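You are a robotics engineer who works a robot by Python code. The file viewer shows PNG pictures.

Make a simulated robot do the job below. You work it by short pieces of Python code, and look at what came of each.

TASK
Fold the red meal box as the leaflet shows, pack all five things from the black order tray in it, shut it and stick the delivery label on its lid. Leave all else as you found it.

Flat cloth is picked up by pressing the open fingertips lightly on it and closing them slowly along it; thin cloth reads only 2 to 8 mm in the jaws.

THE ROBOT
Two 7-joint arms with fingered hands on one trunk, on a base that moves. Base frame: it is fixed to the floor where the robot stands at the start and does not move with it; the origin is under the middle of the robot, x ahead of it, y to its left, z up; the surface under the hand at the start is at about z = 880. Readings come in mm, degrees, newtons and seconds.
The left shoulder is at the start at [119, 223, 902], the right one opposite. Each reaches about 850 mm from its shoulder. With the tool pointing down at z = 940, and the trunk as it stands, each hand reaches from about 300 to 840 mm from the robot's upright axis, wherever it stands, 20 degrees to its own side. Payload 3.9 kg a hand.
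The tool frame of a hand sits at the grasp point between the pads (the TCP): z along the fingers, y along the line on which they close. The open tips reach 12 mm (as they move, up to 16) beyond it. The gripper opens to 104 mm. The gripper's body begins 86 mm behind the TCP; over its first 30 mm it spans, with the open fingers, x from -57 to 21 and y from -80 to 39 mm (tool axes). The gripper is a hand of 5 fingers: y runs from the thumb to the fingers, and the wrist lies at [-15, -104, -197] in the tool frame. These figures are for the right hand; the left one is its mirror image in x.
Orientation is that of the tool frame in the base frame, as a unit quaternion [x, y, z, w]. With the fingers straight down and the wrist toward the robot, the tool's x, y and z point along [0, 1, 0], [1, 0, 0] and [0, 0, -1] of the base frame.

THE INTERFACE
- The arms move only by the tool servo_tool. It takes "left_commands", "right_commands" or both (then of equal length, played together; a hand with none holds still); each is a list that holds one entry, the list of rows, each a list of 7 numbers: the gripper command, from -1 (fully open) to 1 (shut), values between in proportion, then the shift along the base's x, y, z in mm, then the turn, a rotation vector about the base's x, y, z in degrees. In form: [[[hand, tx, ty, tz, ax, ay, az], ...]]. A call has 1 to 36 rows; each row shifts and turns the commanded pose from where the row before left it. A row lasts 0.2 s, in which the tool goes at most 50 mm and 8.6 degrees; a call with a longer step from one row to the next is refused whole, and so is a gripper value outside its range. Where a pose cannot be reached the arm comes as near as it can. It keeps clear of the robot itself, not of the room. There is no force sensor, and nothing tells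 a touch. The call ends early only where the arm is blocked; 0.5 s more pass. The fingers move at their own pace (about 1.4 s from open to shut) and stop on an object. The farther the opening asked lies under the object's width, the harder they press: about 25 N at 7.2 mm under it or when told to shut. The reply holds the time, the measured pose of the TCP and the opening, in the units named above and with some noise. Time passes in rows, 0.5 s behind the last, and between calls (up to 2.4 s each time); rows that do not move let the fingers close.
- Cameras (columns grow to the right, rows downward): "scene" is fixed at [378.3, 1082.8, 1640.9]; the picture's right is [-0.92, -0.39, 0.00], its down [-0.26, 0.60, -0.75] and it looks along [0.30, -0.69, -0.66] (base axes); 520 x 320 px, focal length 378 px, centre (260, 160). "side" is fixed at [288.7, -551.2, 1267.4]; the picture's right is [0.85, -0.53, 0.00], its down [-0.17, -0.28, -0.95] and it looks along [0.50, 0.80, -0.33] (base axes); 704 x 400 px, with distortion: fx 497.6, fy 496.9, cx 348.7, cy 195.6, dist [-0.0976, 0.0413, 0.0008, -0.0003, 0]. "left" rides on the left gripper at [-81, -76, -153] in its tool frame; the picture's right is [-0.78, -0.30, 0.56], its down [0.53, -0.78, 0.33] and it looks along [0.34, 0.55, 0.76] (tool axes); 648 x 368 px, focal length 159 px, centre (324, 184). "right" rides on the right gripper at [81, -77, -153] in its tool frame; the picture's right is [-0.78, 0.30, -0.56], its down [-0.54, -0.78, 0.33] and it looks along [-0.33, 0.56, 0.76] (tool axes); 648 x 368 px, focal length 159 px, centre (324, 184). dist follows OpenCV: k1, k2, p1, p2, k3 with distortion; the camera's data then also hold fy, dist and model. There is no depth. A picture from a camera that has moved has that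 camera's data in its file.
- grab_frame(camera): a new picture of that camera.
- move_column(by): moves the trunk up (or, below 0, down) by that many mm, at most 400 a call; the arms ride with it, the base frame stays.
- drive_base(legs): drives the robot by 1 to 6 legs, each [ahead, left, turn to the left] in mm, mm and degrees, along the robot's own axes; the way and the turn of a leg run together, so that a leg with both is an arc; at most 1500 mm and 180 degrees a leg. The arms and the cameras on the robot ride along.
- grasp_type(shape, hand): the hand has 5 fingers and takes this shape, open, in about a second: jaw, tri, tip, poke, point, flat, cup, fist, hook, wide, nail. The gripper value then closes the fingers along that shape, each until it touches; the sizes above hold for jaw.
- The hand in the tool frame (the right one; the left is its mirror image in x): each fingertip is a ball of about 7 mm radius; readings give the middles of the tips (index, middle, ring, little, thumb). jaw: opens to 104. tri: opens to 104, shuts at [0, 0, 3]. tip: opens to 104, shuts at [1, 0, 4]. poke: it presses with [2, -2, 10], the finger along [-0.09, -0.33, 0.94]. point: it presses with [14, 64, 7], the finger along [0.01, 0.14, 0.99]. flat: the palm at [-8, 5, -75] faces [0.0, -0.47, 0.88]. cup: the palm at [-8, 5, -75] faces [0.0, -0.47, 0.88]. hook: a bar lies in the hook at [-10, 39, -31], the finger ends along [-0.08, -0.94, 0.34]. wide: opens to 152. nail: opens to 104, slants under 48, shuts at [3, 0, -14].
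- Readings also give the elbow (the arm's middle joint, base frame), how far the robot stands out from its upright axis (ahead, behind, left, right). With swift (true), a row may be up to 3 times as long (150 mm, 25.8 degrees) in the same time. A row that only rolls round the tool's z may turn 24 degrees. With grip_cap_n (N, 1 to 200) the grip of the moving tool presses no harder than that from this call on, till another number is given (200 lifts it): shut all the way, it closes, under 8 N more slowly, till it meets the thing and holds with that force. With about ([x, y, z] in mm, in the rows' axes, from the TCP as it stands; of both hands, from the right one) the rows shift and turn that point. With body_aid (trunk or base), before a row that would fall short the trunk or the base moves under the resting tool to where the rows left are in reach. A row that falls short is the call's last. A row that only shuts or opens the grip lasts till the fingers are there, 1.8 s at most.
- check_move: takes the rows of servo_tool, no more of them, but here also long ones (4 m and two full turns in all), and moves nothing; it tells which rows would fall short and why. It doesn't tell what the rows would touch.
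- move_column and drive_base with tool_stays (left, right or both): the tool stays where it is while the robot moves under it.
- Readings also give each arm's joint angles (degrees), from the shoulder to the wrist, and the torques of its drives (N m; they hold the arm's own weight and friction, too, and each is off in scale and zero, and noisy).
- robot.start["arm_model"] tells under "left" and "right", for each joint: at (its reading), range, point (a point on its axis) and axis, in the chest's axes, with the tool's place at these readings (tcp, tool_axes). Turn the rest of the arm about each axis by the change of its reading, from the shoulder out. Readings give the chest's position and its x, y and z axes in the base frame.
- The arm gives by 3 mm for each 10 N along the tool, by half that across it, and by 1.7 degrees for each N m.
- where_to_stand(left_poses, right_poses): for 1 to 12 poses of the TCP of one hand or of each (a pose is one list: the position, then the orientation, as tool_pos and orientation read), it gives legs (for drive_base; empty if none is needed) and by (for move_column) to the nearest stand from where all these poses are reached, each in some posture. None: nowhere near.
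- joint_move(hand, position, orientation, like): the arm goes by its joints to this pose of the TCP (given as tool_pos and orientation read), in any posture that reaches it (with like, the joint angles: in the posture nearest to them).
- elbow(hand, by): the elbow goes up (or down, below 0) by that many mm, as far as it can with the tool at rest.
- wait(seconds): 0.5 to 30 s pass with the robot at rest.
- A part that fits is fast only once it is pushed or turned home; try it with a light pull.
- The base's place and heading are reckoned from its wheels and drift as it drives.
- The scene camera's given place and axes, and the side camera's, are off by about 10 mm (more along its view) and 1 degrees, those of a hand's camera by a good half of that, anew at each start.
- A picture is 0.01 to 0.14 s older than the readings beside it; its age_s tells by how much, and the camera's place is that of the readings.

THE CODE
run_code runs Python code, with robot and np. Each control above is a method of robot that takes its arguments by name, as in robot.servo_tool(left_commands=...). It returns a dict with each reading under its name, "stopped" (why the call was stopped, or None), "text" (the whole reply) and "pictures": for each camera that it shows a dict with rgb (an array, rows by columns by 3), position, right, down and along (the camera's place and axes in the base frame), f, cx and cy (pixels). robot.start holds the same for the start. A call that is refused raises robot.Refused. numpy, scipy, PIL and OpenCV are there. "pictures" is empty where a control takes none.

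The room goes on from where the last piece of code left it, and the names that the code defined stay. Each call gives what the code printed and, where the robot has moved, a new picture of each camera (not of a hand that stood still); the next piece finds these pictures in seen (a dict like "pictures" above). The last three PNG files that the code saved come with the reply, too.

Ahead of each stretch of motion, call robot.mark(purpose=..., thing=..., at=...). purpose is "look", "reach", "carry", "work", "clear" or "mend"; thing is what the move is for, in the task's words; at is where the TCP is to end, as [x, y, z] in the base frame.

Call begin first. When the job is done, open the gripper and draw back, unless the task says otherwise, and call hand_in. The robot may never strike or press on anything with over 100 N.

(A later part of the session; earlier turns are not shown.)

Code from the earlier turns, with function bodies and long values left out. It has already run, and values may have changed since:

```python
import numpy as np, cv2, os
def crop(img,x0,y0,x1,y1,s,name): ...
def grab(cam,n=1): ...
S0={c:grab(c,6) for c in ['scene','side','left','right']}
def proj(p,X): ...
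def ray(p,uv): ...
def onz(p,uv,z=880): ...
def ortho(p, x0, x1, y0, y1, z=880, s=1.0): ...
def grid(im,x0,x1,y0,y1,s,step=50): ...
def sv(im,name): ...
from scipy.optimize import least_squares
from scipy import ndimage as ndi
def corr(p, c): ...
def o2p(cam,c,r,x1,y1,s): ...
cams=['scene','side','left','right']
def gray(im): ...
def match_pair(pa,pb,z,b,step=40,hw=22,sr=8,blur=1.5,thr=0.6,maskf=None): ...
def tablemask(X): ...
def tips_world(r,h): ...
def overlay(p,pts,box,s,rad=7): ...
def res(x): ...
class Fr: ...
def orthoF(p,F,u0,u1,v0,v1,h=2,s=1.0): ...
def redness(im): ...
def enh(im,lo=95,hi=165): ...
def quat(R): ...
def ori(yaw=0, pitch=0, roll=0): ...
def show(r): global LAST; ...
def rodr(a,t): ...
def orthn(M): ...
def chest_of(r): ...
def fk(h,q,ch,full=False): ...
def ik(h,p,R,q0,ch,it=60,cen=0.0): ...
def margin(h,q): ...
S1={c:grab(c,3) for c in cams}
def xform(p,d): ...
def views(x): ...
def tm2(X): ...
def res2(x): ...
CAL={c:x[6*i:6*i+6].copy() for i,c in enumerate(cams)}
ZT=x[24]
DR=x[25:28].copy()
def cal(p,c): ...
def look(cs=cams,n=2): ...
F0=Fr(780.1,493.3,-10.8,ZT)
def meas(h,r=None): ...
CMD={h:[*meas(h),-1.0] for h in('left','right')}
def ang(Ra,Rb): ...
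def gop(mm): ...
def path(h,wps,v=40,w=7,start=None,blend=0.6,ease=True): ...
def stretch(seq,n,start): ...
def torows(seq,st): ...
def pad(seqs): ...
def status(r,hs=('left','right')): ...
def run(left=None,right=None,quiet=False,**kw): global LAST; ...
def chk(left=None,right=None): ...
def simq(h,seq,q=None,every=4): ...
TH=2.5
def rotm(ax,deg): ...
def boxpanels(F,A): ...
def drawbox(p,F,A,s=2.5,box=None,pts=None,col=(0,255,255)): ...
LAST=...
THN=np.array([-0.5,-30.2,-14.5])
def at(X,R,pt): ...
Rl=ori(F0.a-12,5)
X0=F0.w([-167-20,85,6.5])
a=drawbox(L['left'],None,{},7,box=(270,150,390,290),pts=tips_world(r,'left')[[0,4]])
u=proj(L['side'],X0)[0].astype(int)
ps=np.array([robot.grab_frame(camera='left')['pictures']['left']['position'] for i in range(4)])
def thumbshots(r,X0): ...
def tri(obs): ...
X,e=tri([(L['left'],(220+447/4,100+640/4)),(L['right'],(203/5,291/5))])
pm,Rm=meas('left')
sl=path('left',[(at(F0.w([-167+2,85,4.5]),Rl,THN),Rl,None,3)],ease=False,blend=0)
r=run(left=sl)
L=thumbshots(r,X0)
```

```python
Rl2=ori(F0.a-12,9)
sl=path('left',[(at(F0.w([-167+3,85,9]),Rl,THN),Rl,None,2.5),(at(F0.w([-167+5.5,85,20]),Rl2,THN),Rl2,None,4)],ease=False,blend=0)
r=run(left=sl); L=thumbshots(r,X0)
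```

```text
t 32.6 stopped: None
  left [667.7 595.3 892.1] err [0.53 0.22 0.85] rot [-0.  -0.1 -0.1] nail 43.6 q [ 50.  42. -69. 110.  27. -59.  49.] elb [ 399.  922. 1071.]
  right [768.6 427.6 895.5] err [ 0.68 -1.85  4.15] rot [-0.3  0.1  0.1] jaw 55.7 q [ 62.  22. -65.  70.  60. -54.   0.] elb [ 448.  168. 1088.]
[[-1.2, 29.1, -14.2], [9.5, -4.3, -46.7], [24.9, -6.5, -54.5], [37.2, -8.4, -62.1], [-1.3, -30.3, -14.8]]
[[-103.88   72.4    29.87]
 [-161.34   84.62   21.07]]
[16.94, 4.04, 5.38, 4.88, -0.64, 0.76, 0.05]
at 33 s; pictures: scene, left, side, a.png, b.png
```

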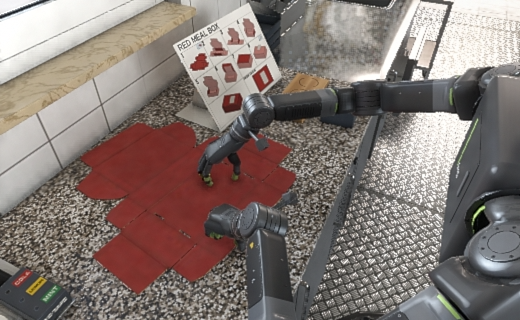

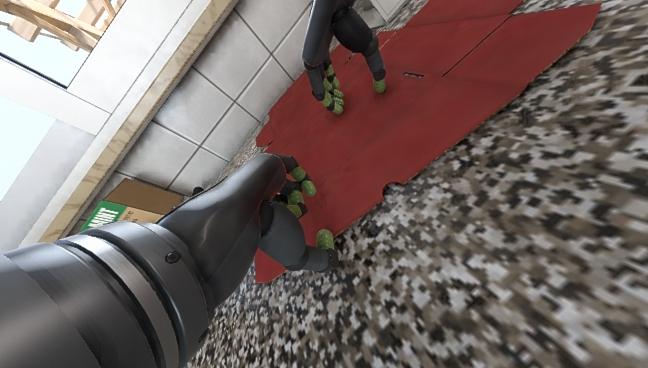

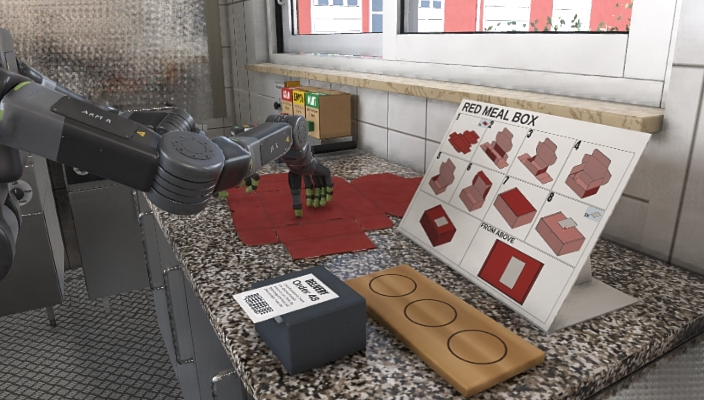

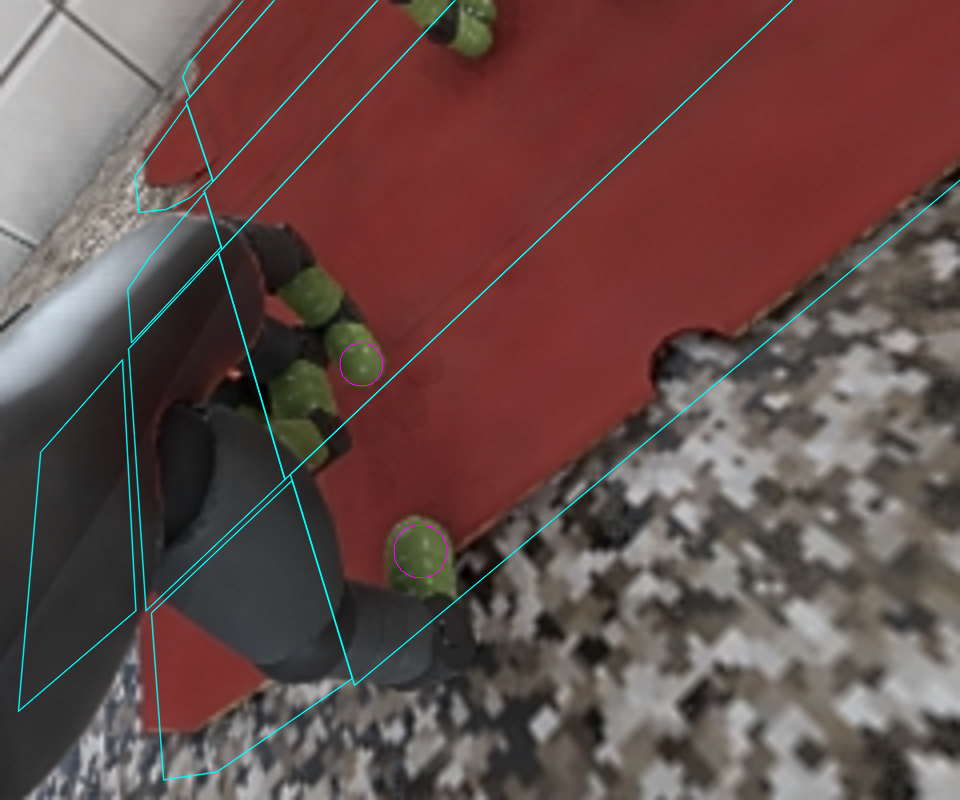

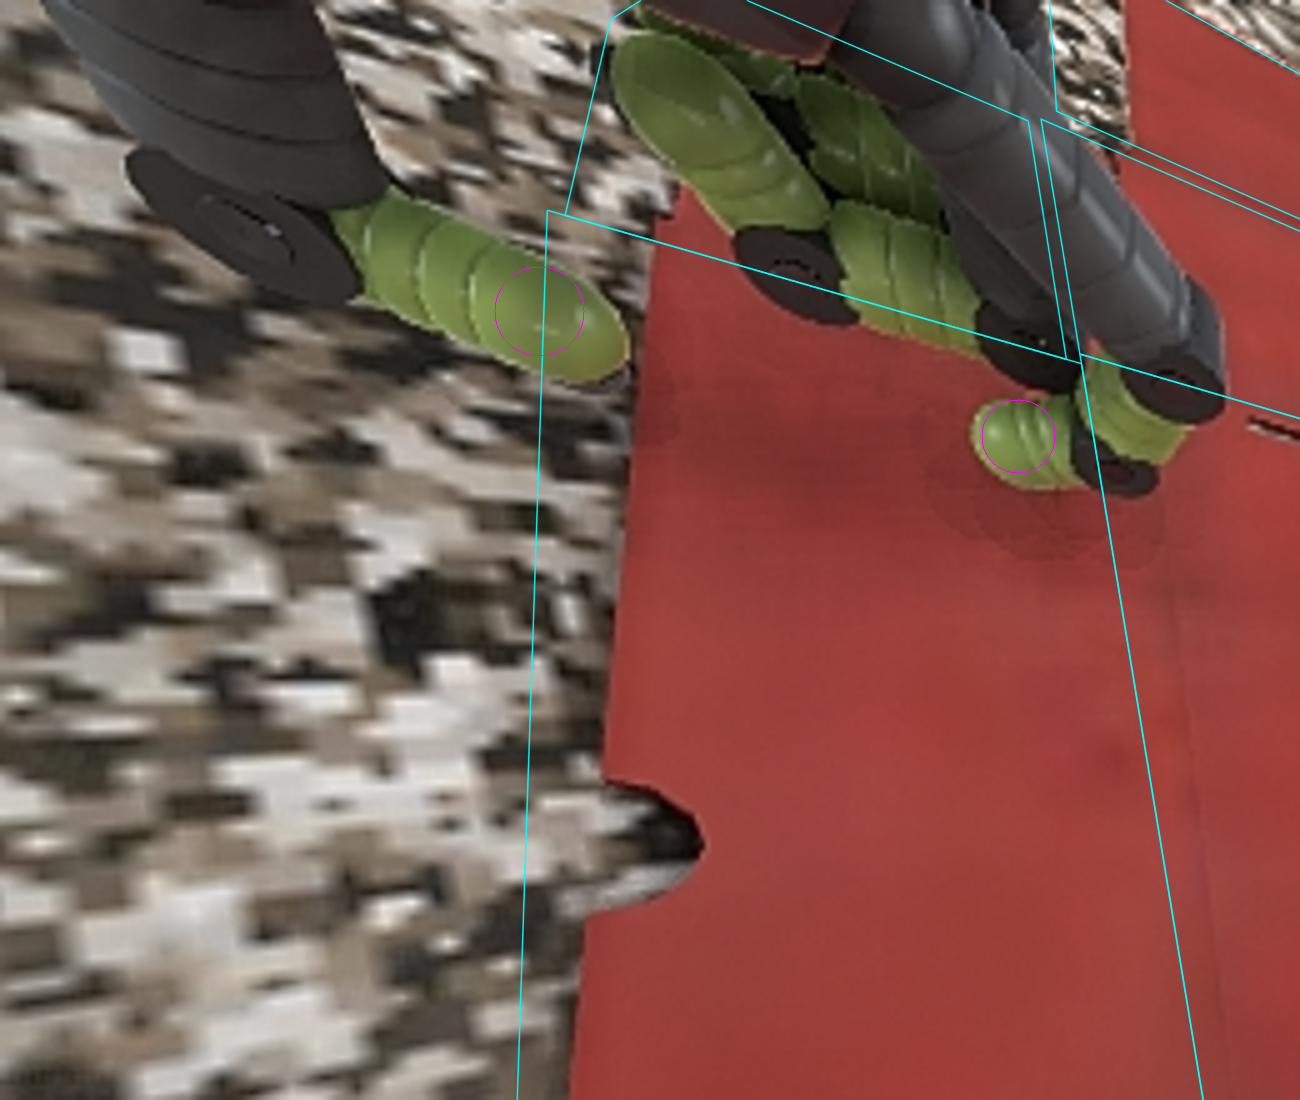

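```python
def fitbox(Ls,F,A,free,radii=(8,5,3,2),pose=True,verbose=True,skip=()):
    A=dict(A); x=np.array([F.o[0],F.o[1],F.a]+[A.get(k,0.) for k in free],float); x00=x.copy()
    RED={c:cv2.GaussianBlur(redness(p['rgb']),(0,0),0.7) for c,p in Ls.items()}
    def mk(x):
        B=dict(A); B.update(zip(free,x[3:])); return Fr(x[0],x[1],x[2],F.o[2]),B
    def samples(x):
        P=boxpanels(*mk(x)); out=[];tan=[];nm=[]
        for n,poly in P.items():
            if n in skip: continue
            for i in range(len(poly)):
                a,b=poly[i],poly[(i+1)%len(poly)]; k=max(1,int(round(np.linalg.norm(b-a)/9+1e-3)))
                t=((np.arange(k)+.5)/k)[:,None]; out.append(a+(b-a)*t); tan.append(np.repeat([(b-a)/np.linalg.norm(b-a)],k,0)); nm+=[n]*k
        return np.concatenate(out),np.concatenate(tan),P,nm
    for Rr in radii:
        X,Tn,P,nm=samples(x); data=[]
        for c,p in Ls.items():
            H_,W_=RED[c].shape; M=np.zeros((H_*2,W_*2),np.uint8)
            for poly in P.values():
                pts=np.concatenate([np.linspace(a,b,6) for a,b in zip(poly,np.roll(poly,-1,0))])
                u=proj(p,pts); u=u[np.abs(u).max(1)<5000]
                if len(u)>2: cv2.fillPoly(M,[(u*2).astype(np.int32)],1)
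            M=cv2.morphologyEx(M,cv2.MORPH_CLOSE,np.ones((7,7),np.uint8))
            u=proj(p,X); t=proj(p,X+Tn)-u; t/=np.linalg.norm(t,axis=1,keepdims=True)+1e-9; n=np.stack([-t[:,1],t[:,0]],1)
            ok=(u[:,0]>3)&(u[:,0]<W_-3)&(u[:,1]>3)&(u[:,1]<H_-3)
            g=lambda I,q,sc=1,o=1: ndi.map_coordinates(I,[q[...,1]*sc-.5,q[...,0]*sc-.5],order=o,mode='nearest')
            m1=g(M,u+2.5*n,2,0).astype(int); m2=g(M,u-2.5*n,2,0).astype(int); ok&=(m1!=m2); n=n*np.where(m1>m2,-1,1)[:,None]
            ss=np.arange(-Rr-2,Rr+2.01,.5); prof=g(RED[c],u[:,None,:]+ss[None,:,None]*n[:,None,:])
            idx=[];tg=[]
            for i in np.where(ok)[0]:
                pr=prof[i]; thr=0.52; cr=np.where((pr[:-1]>thr)&(pr[1:]<=thr))[0]; cr=cr[(cr>=4)&(cr<len(pr)-5)]
                if len(cr)==0: continue
                j=cr[np.abs(ss[cr]).argmin()]; thr=(pr[j-3]+pr[j+4])/2
                c2=np.where((pr[j-3:j+4]>thr)&(pr[j-2:j+5]<=thr))[0]
                if len(c2)==0: continue
                j=j-3+c2[0]; idx.append(i); tg.append(u[i]+n[i]*(ss[j]+.5*(pr[j]-thr)/(pr[j]-pr[j+1])))
            if idx: data.append((p,np.array(idx),np.array(tg),n[idx]))
        def rs(y):
            if not pose: y=np.r_[x00[:3],y[3:]]
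            X=samples(y)[0]
            return np.concatenate([((proj(p,X[i])-tg)*n).sum(1) for p,i,tg,n in data]+[(y-x00)*0.01])
        s=least_squares(rs,x,loss='cauchy',f_scale=max(.6,Rr/3)); x=s.x
        if not pose: x[:3]=x00[:3]
    F2,B=mk(x)
    if verbose: print('pose',x[:3].round(1),{k:round(B[k],1) for k in free},'n',[len(d[1]) for d in data],'med',np.median(np.abs(s.fun)).round(2))
    return F2,B
L=look()
F,A=fitbox(L,Fr(783,492,-13.5,ZT),{},['f'])
sv(drawbox(L['left'],F,A,3,box=(200,0,648,330)),'a.png'); sv(drawbox(L['right'],F,A,3,box=(0,0,450,368)),'b.png'); sv(drawbox(L['side'],F,A,6,box=(190,150,440,280)),'c.png')
print(F.l(tips_world(LAST,'left'))[[0,4]],F.l(tips_world(LAST,'right')))
```

```text
pose [786.  489.4 -13.7] {'f': np.float64(1.3)} n [213, 175, 116, 134] med 0.41
[[-114.09   69.39   29.87]
 [-172.1    78.64   21.07]] [[ 14.19 -32.04  11.39]
 [ 26.61 -43.13  11.51]
 [ 40.79 -51.88  15.3 ]
 [ 53.7  -60.27  27.37]
 [-24.15 -93.54  10.86]]
at 33 s; pictures: a.png, b.png, c.png
```

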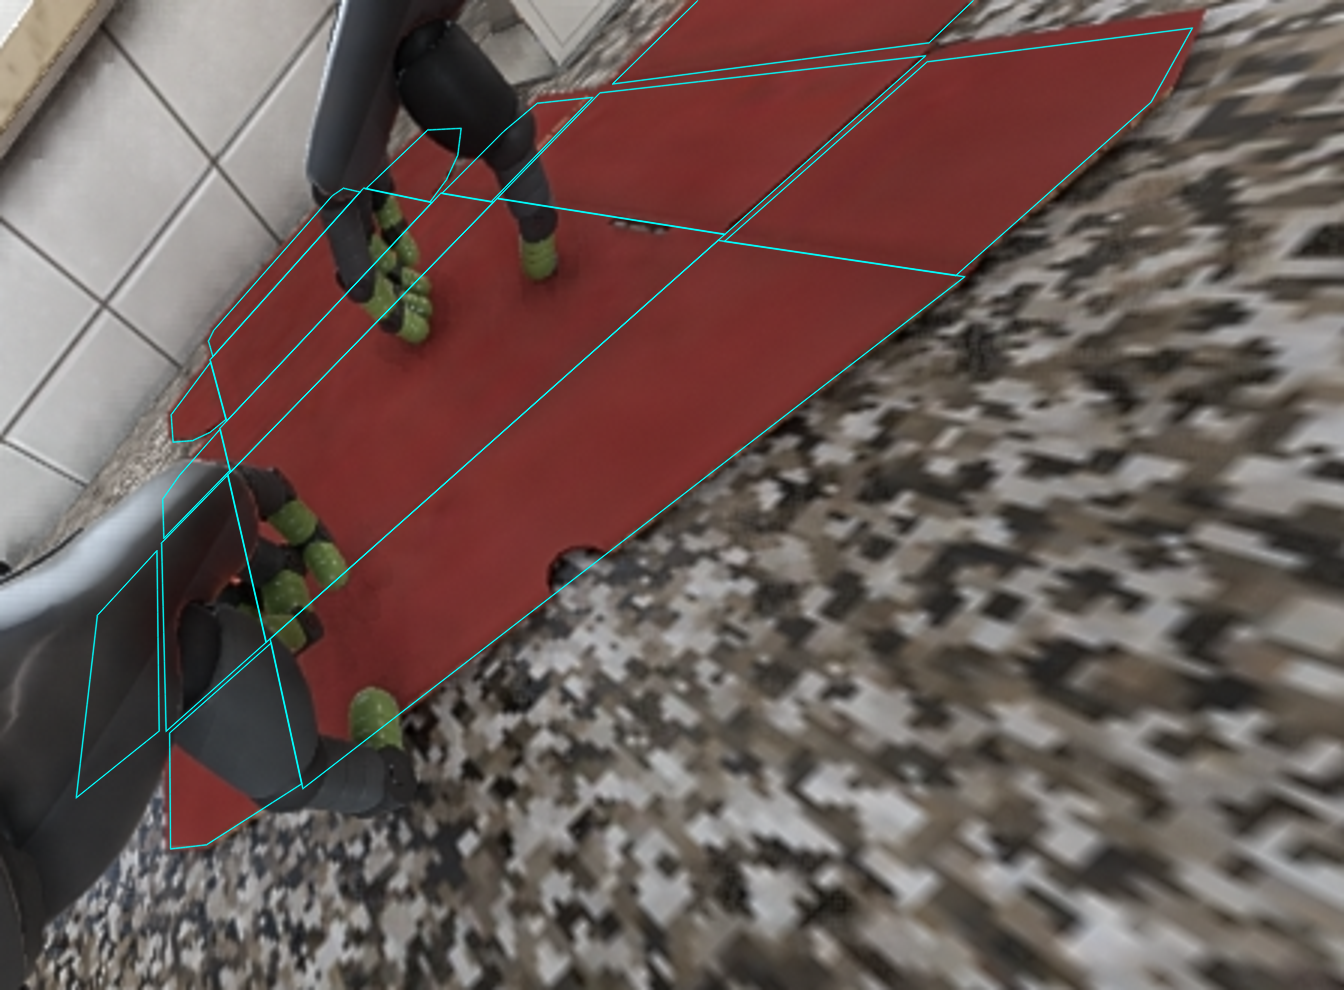

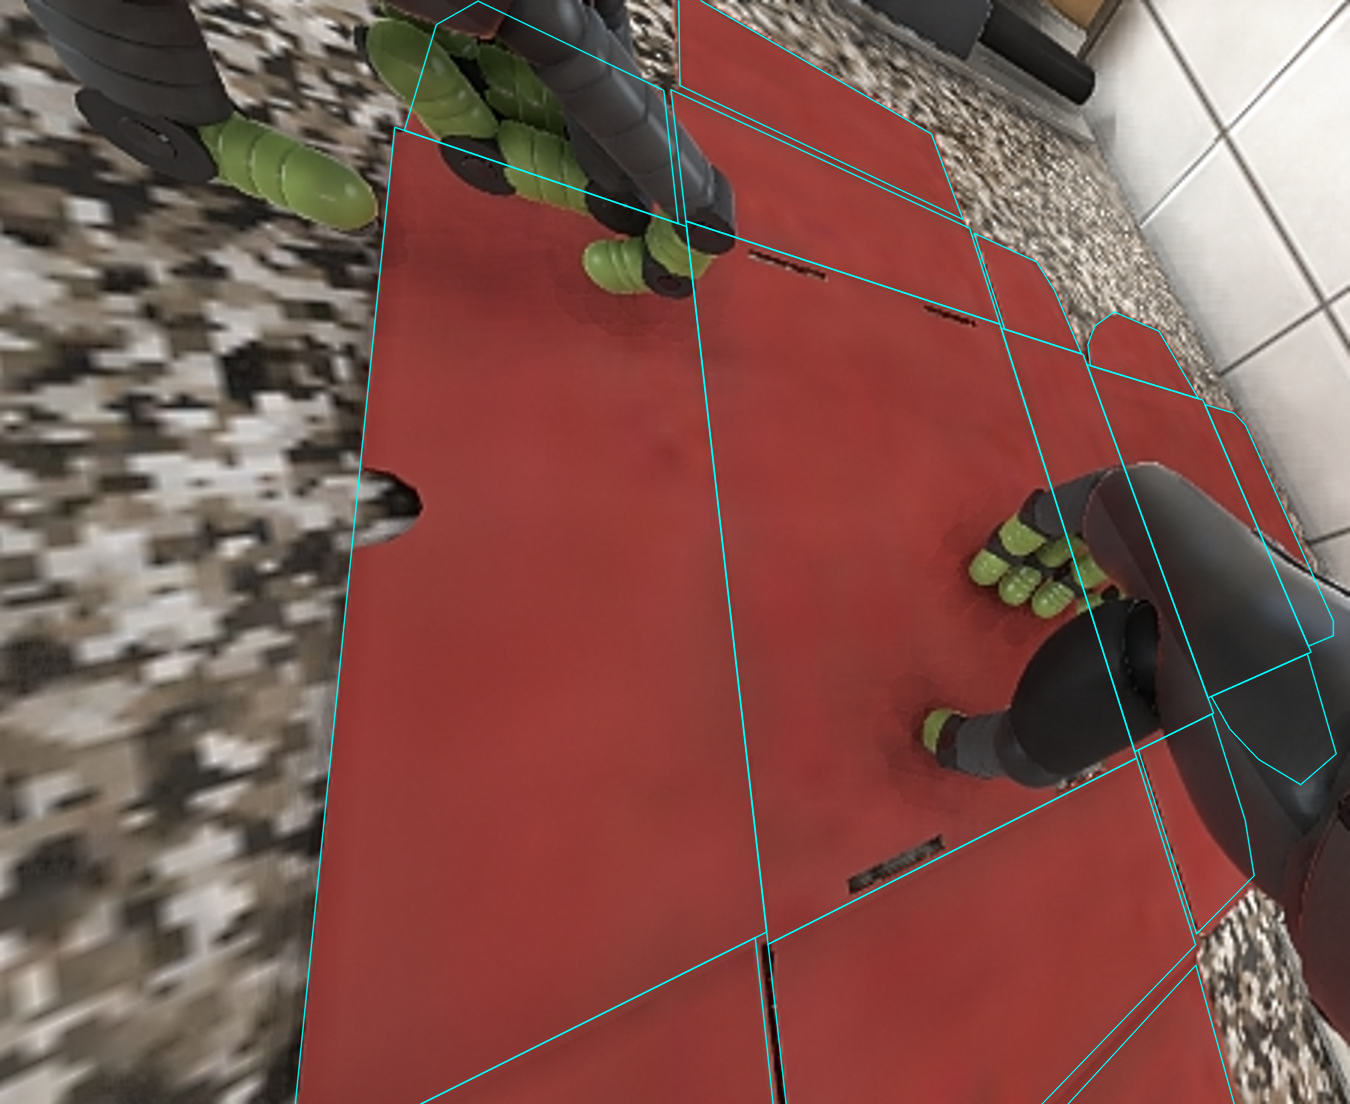

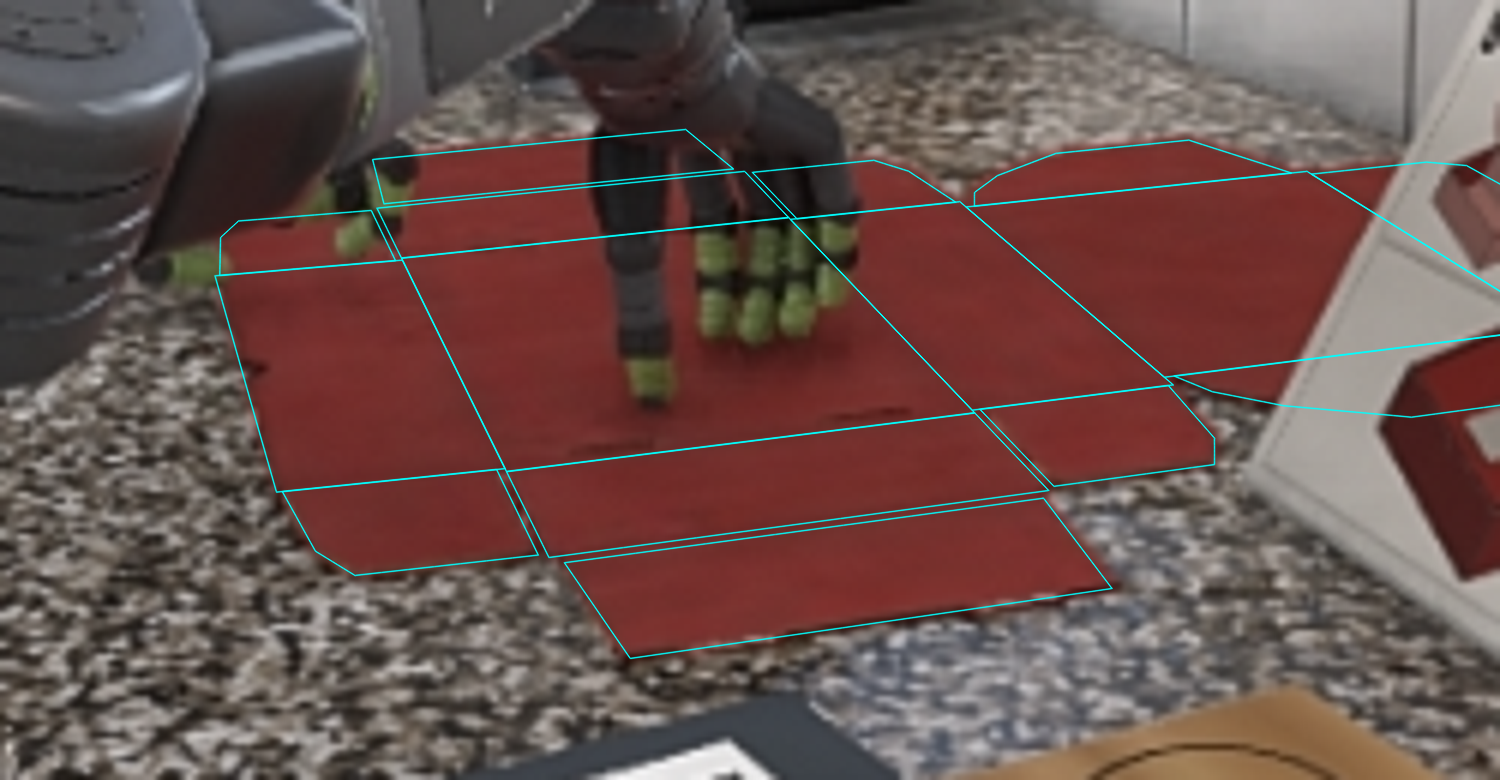

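```python
REF=[cal(S1['right'],'right'),cal(S1['left'],'left'),xform(corr(S0['left'],CAL['left']),DR),xform(corr(S0['right'],CAL['right']),DR),cal(S0['scene'],'scene')]
def nored(p):
    q=dict(p); im=p['rgb'].copy(); m=cv2.dilate((cv2.GaussianBlur(redness(im),(0,0),1.5)>0.45).astype(np.uint8),np.ones((3,3),np.uint8))
    im=np.maximum(im,1); im[m>0]=0; q['rgb']=im; return q
REFN=[nored(p) for p in REF]
def register(p,b=(480,1200,90,900),verbose=True):
    q=nored(p); X=[];U=[]
    for ref in REFN:
        for ua,ub,Xa,sc in match_pair(ref,q,ZT,b,step=20,hw=14,sr=5,thr=0.7,maskf=tm2):
            X.append(Xa);U.append(ub)
    if len(X)<12:
        if verbose: print('few',len(X))
        return p
    X=np.array(X);U=np.array(U)
    s=least_squares(lambda c:np.r_[(proj(corr(p,c),X)-U).ravel()/0.7,c/np.array([1.5,1.5,1.5,.25,.25,.25])],np.zeros(6),loss='soft_l1')
    q=corr(p,s.x)
    if verbose: print('n',len(X),'dpos',q['position']-p['position'],'drot',s.x[3:],'med',np.median(np.abs(s.fun))*0.7)
    return q
L2=dict(L); L2['left']=register(L['left']); L2['right']=register(L['right'])
F,A=fitbox(L2,F,A,['f'],radii=(3,2))
a=drawbox(L2['left'],None,A,12,box=(360,160,420,220)); b_=drawbox(L2['right'],None,A,12,box=(100,140,160,200)); sv(np.hstack([a,b_]),'a.png')
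```

```text
n 249 dpos [ 1.22  0.62 -0.51] drot [0.03 0.1  0.07] med 0.2514693604865954
n 420 dpos [-0.04  1.32  1.19] drot [-0.1  -0.01  0.09] med 0.12606562404721444
pose [785.6 489.5 -13.8] {'f': np.float64(2.1)} n [216, 175, 122, 131] med 0.45
at 33 s; pictures: a.png
```

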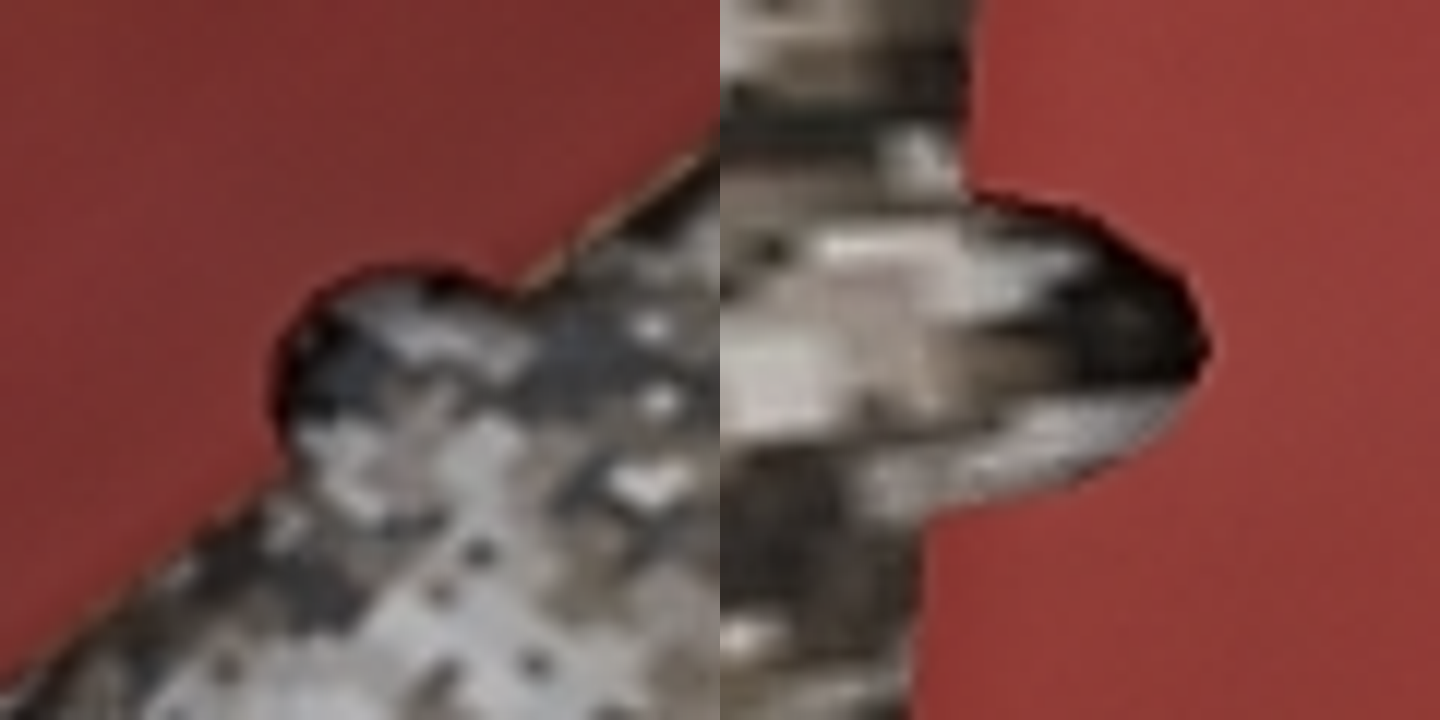

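```python
for ul,ur in [((360+280/12,160+455/12),(100+(965-720)/12,140+190/12)),((360+512/12,160+285/12),(100+(922-720)/12,140+520/12))]:
    X,e=tri([(L2['left'],ul),(L2['right'],ur)]); print(F.l(X),e)
# thumb: tip of green cap & IP joint pin
sv(np.hstack([drawbox(L2['left'],None,A,12,box=(300,220,360,280)),drawbox(L2['right'],None,A,6,box=(15,0,135,120))]),'a.png')
```

```text
[-166.45    9.85    4.77] [array([ 0.3, -0. ]), array([ 0.3, -0.3])]
[-166.96  -12.49    4.74] [array([ 0., -0.]), array([ 0., -0.])]
at 33 s; pictures: a.png
```

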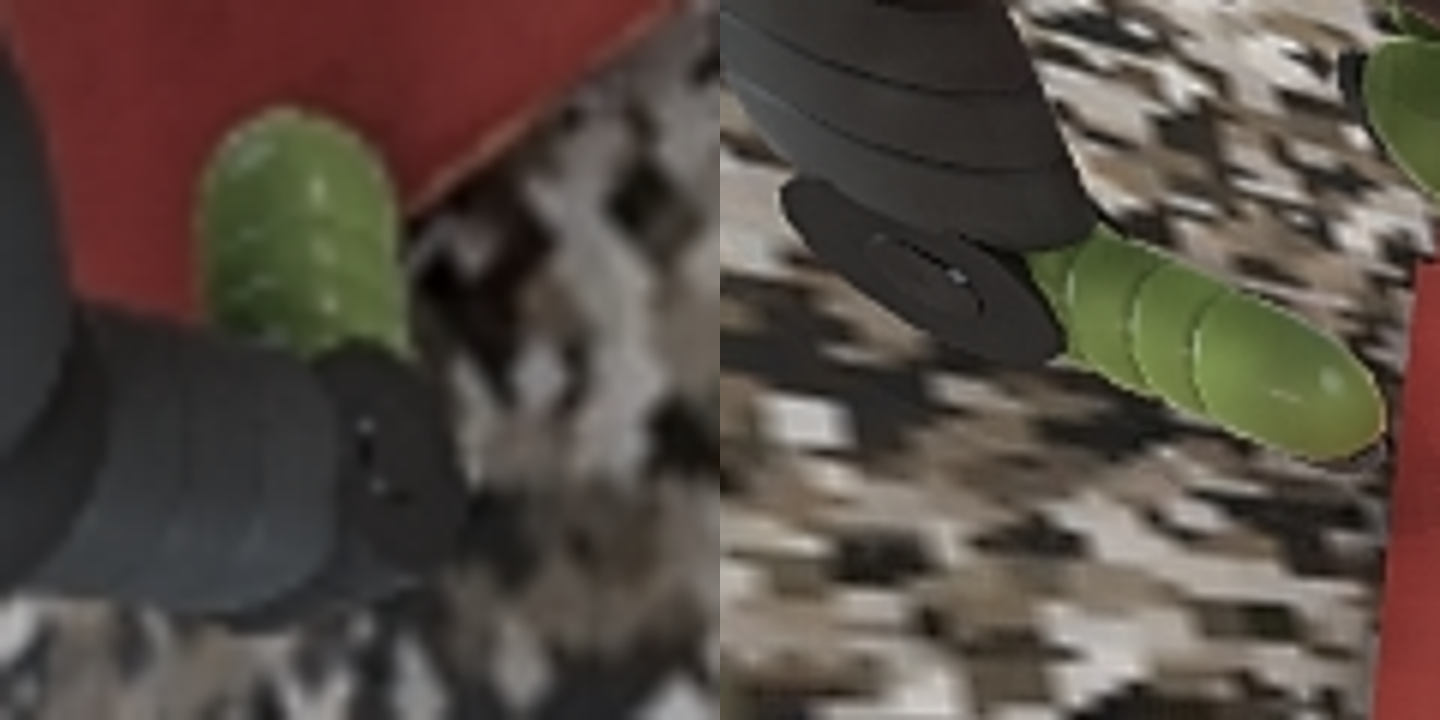

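```python
ALL=['f','efL','efR','sL','sR','b','ebL','ebR','dL','dR','t']
Fx,Ax=fitbox(L2,F,A,ALL,radii=(4,3,2))
C0={c:xform(corr(S0[c],CAL[c]),DR) for c in cams}; C0['l1']=cal(S1['left'],'left'); C0['r1']=cal(S1['right'],'right')
Fx,Ax=fitbox(C0,F0,{},ALL,radii=(3,2))
```

```text
pose [785.4 489.  -13.8] {'f': np.float64(2.1), 'efL': np.float64(0.5), 'efR': np.float64(1.3), 'sL': np.float64(0.7), 'sR': np.float64(0.2), 'b': np.float64(0.7), 'ebL': np.float64(0.8), 'ebR': np.float64(1.6), 'dL': np.float64(-0.8), 'dR': np.float64(-1.0), 't': np.float64(-1.7)} n [219, 177, 129, 139] med 0.27
pose [780.5 493.5 -10.8] {'f': np.float64(-0.1), 'efL': np.float64(0.8), 'efR': np.float64(-0.3), 'sL': np.float64(0.6), 'sR': np.float64(0.1), 'b': np.float64(0.7), 'ebL': np.float64(0.4), 'ebR': np.float64(-0.4), 'dL': np.float64(-1.5), 'dR': np.float64(-1.6), 't': np.float64(-2.0)} n [256, 211, 211, 155, 125, 185] med 0.26
at 33 s; pictures: none, as the robot has not moved
```

```python
F,A=fitbox(L2,F,A,['f'],radii=(2,))
def relmove(Fa,Fb,p,R):
    return Fb.w(Fa.l(p)),Fb.R@Fa.R.T@R
F1=Fr(712,500,-2.5,ZT)
pr,Rr=relmove(F,F1,CMD['right'][0],CMD['right'][1])
robot.mark(purpose='carry',thing='red meal box',at=pr.tolist())
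Rl=ori(F1.a-15,4)
sr=path('right',[(pr+[0,0,-1],Rr,None,12)])
sl=path('left',[(at(F1.w([-167-24,80,22]),Rl,THN),Rl,None,14)])
sl=stretch(sl,len(sr),CMD['left'])
simq('left',sl)
r=run(left=sl,right=sr)
L=look(); F,A=fitbox(L,F1,A,['f'])
print(F.l(tips_world(LAST,'left'))[[0,4]],F.l(tips_world(LAST,'right')))
```

```text
pose [785.6 489.5 -13.8] {'f': np.float64(2.2)} n [216, 175, 122, 131] med 0.45
0 [656. 593. 891.] [ 48.  41. -66. 111.  26. -61.  49.] 0.0 0.0 elb [ 390.  921. 1059.]
4 [584. 583. 891.] [ 39.  40. -63. 124.  20. -76.  54.] 0.0 0.0 elb [ 367.  917. 1030.]
6 [555. 579. 890.] [ 37.  39. -63. 128.  17. -81.  57.] 0.0 0.0 elb [ 359.  913. 1020.]
t 34.5 stopped: None
  left [554.7 579.  890. ] err [ 0.18 -0.37 -0.49] rot [-0.2  0.1 -0. ] nail 43.6 q [ 44.  41. -72. 128.  18. -80.  64.] elb [ 377.  921. 1045.]
  right [707.5 439.  896. ] err [1.12 1.34 5.65] rot [-0.1 -0.2  0.1] jaw 55.2 q [ 58.  27. -65.  83.  64. -56.  -5.] elb [ 428.  138. 1076.]
pose [726.2 493.2   0.6] {'f': np.float64(29.8)} n [30, 61, 35, 31] med 0.63
[[-144.34   77.7    25.33]
 [-200.75   95.99   21.82]] [[ -1.18 -22.84  12.08]
 [ 10.63 -34.58  12.19]
 [ 24.31 -44.09  15.99]
 [ 36.71 -53.21  28.07]
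 [-41.34 -81.95  11.  ]]
at 34 s; pictures: scene, right, left, side
```

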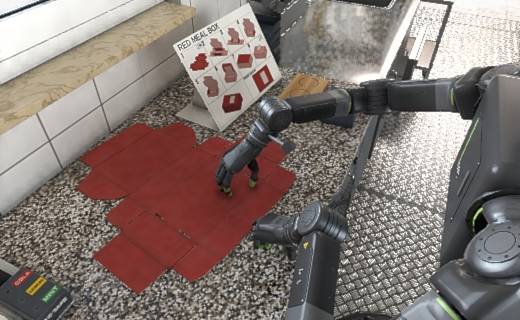

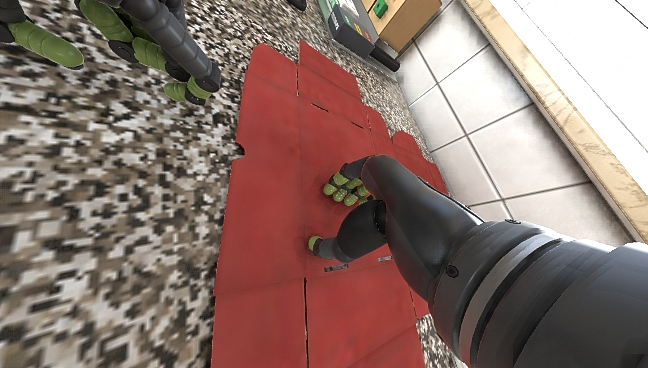

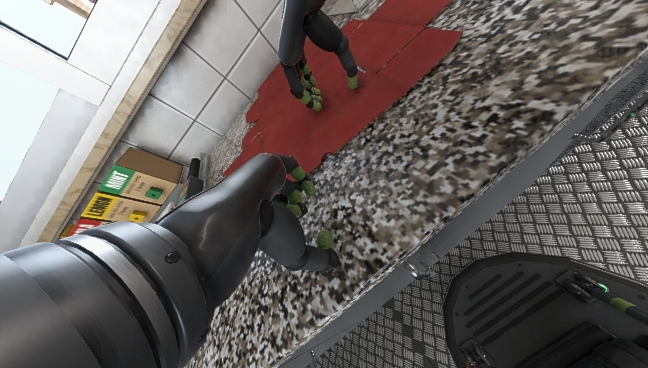

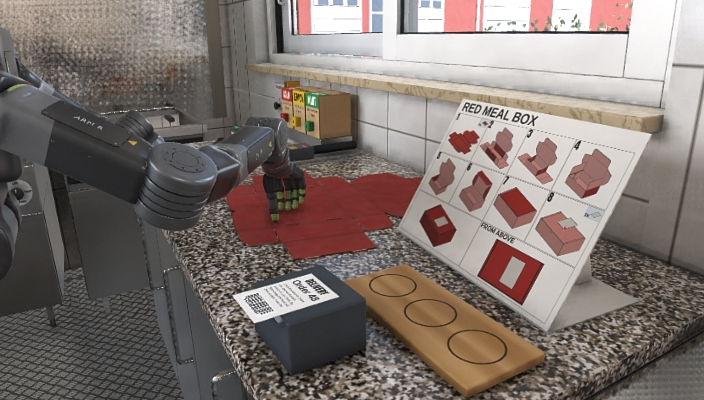

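```python
F,A=fitbox(L,Fr(785.6,489.5,-13.8,ZT),{'f':2},['f'])
Rh=ori(F.a+60,1.5); hp=F.w([0,-62,TH+7.])
robot.mark(purpose='mend',thing='hold the base of the red meal box',at=hp.tolist())
sr=path('right',[(CMD['right'][0]+[15,0,16],None,None,14),(hp+[0,0,16],Rh,None,25),(hp,Rh,None,7)])
Rl=ori(F.a-12,3.5)
sl=path('left',[(at(F.w([-167-24,80,20]),Rl,THN),Rl,None,20),(at(F.w([-167-18,80,4.5]),Rl,THN),Rl,None,7)])
r=run(left=sl,right=sr)
robot.mark(purpose='work',thing='front wall of the red meal box',at=at(F.w([-167-6,80,4.5]),Rl,THN).tolist())
r=run(left=path('left',[(at(F.w([-167-5,80,4.5]),Rl,THN),Rl,None,4)],ease=False))
def thumbshots(r,free=['f']):
    global L,F,A
    L=look(); L['left']=register(L['left']); L['right']=register(L['right'])
    F,A=fitbox(L,F,A,free)
    print(r['left_fingertips'][4],F.l(tips_world(r,'left'))[[0,4]], r['left_joint torques'])
    sv(drawbox(L['left'],F,A,4,box=(220,100,460,300),pts=tips_world(r,'left')[[0,4]]),'a.png')
    sv(drawbox(L['right'],F,A,4,box=(0,0,320,240),pts=tips_world(r,'left')[[0,4]]),'b.png')
thumbshots(r)
```

```text
pose [785.8 489.  -13.7] {'f': np.float64(1.5)} n [232, 187, 135, 140] med 0.33
t 36.8 stopped: None
  left [652.7 597.3 874.8] err [-0.48 -0.13  2.08] rot [ 0.1  0.1 -0.2] nail 43.6 q [ 51.  41. -70. 108.  34. -60.  44.] elb [ 402.  924. 1069.]
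  right [771.4 427.9 895.8] err [ 0.22 -0.81  5.45] rot [-0.1  0.   0.1] jaw 55.2 q [ 62.  20. -63.  65.  67. -55. -13.] elb [ 452.  173. 1089.]
t 38.1 stopped: None
  left [664.9 594.3 874.5] err [-0.92 -0.06  1.78] rot [ 0.1  0.1 -0.2] nail 44.6 q [ 52.  40. -70. 105.  35. -59.  43.] elb [ 406.  914. 1068.]
  right [770.9 427.9 895.9] err [-0.28 -0.81  5.55] rot [-0.1  0.   0.1] jaw 54.9 q [ 62.  20. -63.  65.  67. -55. -13.] elb [ 452.  173. 1089.]
n 377 dpos [1.68 1.09 0.66] drot [0.06 0.15 0.05] med 0.2162672890693926
n 415 dpos [2.1 0.7 1.3] drot [-0.13 -0.03  0.  ] med 0.12916764257915503
pose [785.7 489.5 -13.9] {'f': np.float64(1.0)} n [205, 173, 135, 129] med 0.42
[-1.3, -30.3, -14.8] [[-116.01   66.54    8.89]
 [-173.15   77.93    6.63]] [16.72, 3.34, 4.86, 2.65, -0.69, 0.57, -0.02]
at 38 s; pictures: scene, right, left, side, a.png, b.png
```

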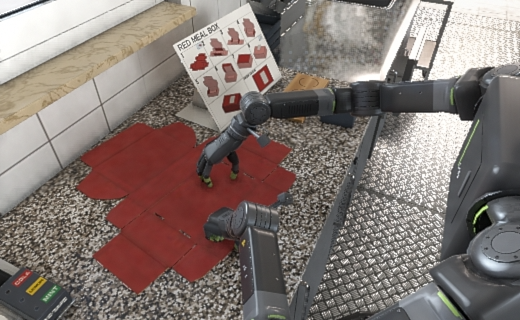

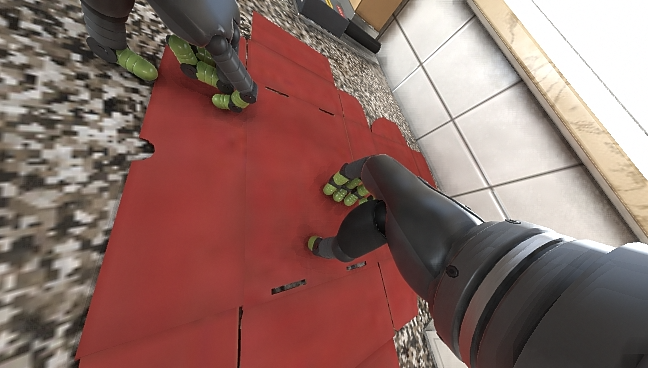

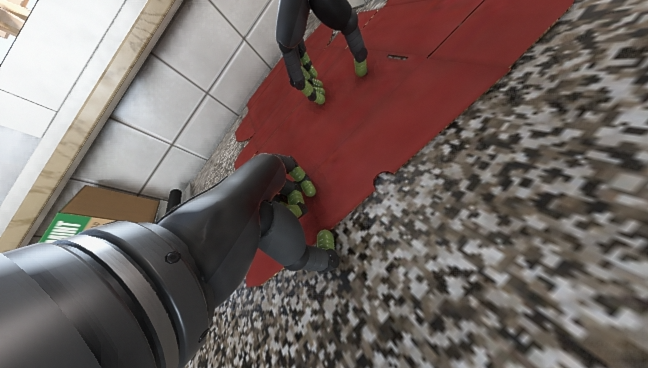

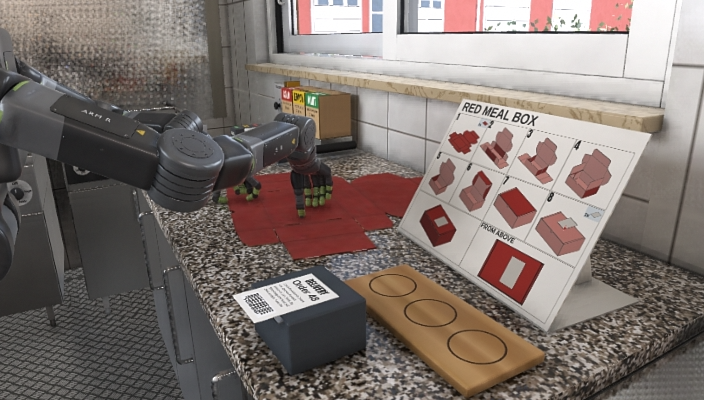

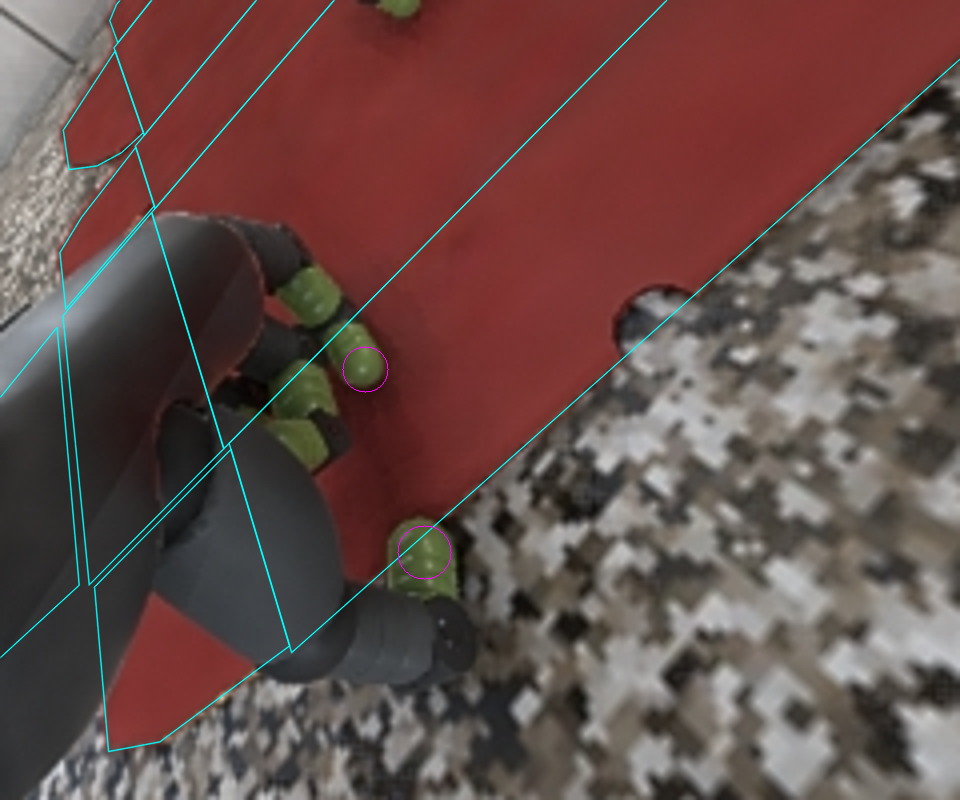

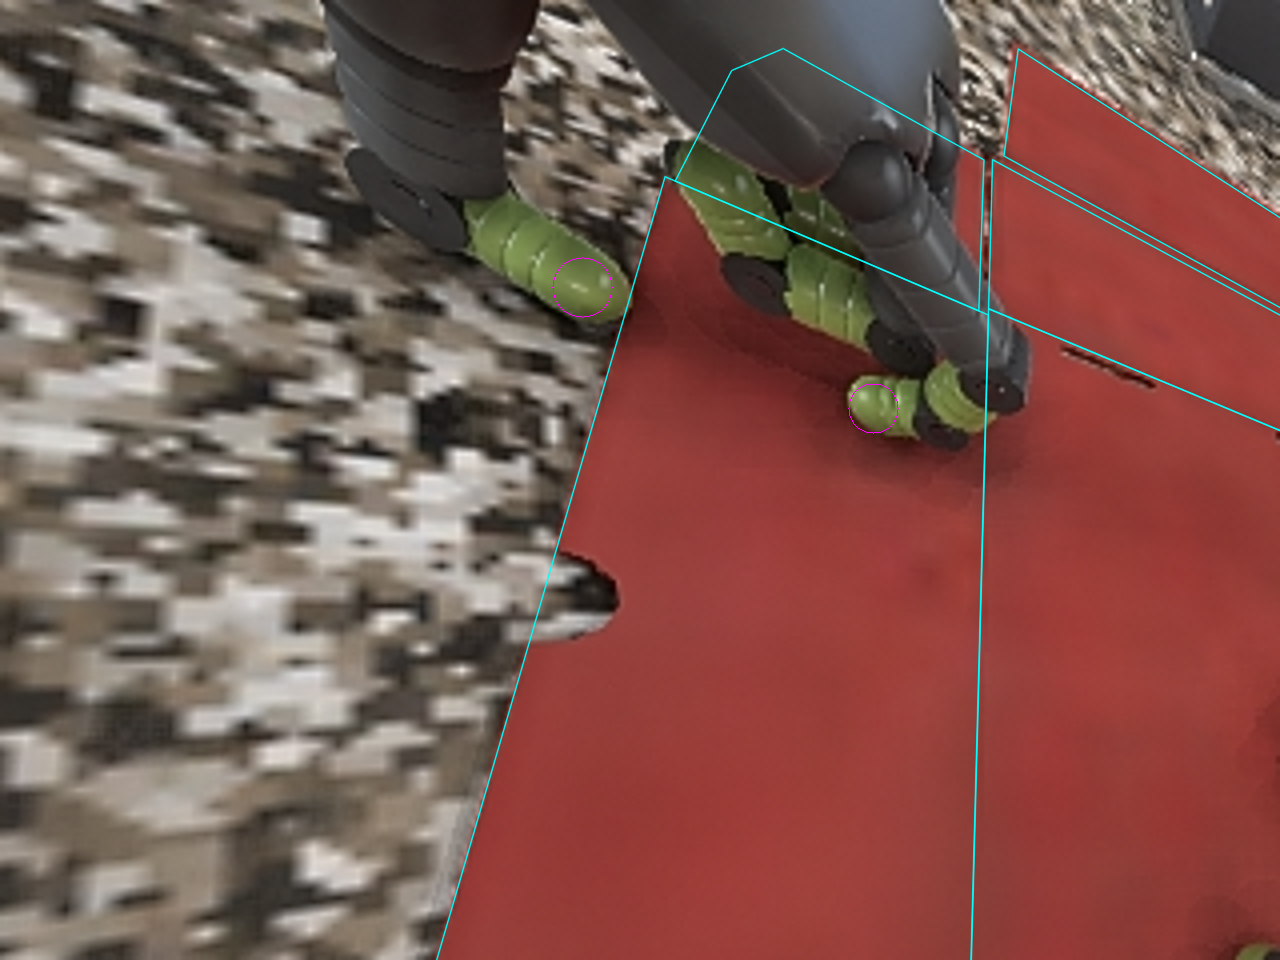

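```python
def thw(F,u,v,z,yaw,pt,g=None,vel=None,roll=0):
    R=ori(F.a+yaw,pt,roll); w=(at(F.w([u,v,z]),R,THN),R,g)
    return w+(vel,) if vel else w
sl=path('left',[thw(F,-170,79,4.5,-12,6),thw(F,-169.5,79,9,-12,9),thw(F,-168.5,79,14,-12,13),thw(F,-167,79,22,-12,18)],v=4,w=3,ease=False,blend=0)
print(len(sl)); r=run(left=sl); thumbshots(r)
```

```text
8
t 40.2 stopped: None
  left [673.1 593.1 898.1] err [ 0.46  0.89 -0.29] rot [-0.3  0.1 -0.1] nail 44.2 q [ 45.  44. -66. 111.  18. -50.  50.] elb [ 378.  936. 1056.]
  right [772.7 428.2 896.2] err [ 1.52 -0.51  5.85] rot [-0.  -0.   0.1] jaw 54.8 q [ 62.  20. -63.  65.  67. -55. -13.] elb [ 452.  173. 1089.]
n 238 dpos [0.67 1.29 0.53] drot [-0.1   0.06  0.11] med 0.2679107910431213
n 319 dpos [2.47 0.4  1.58] drot [-0.11 -0.05 -0.06] med 0.10229562256735392
pose [789.4 488.  -15.1] {'f': np.float64(2.0)} n [215, 186, 145, 126] med 0.42
[-1.3, -30.3, -14.8] [[-117.65   66.6    38.85]
 [-172.6    76.38   21.96]] [15.87, 4.64, 5.29, 5.76, -0.5, 0.84, 0.06]
at 40 s; pictures: scene, left, side, a.png, b.png
```

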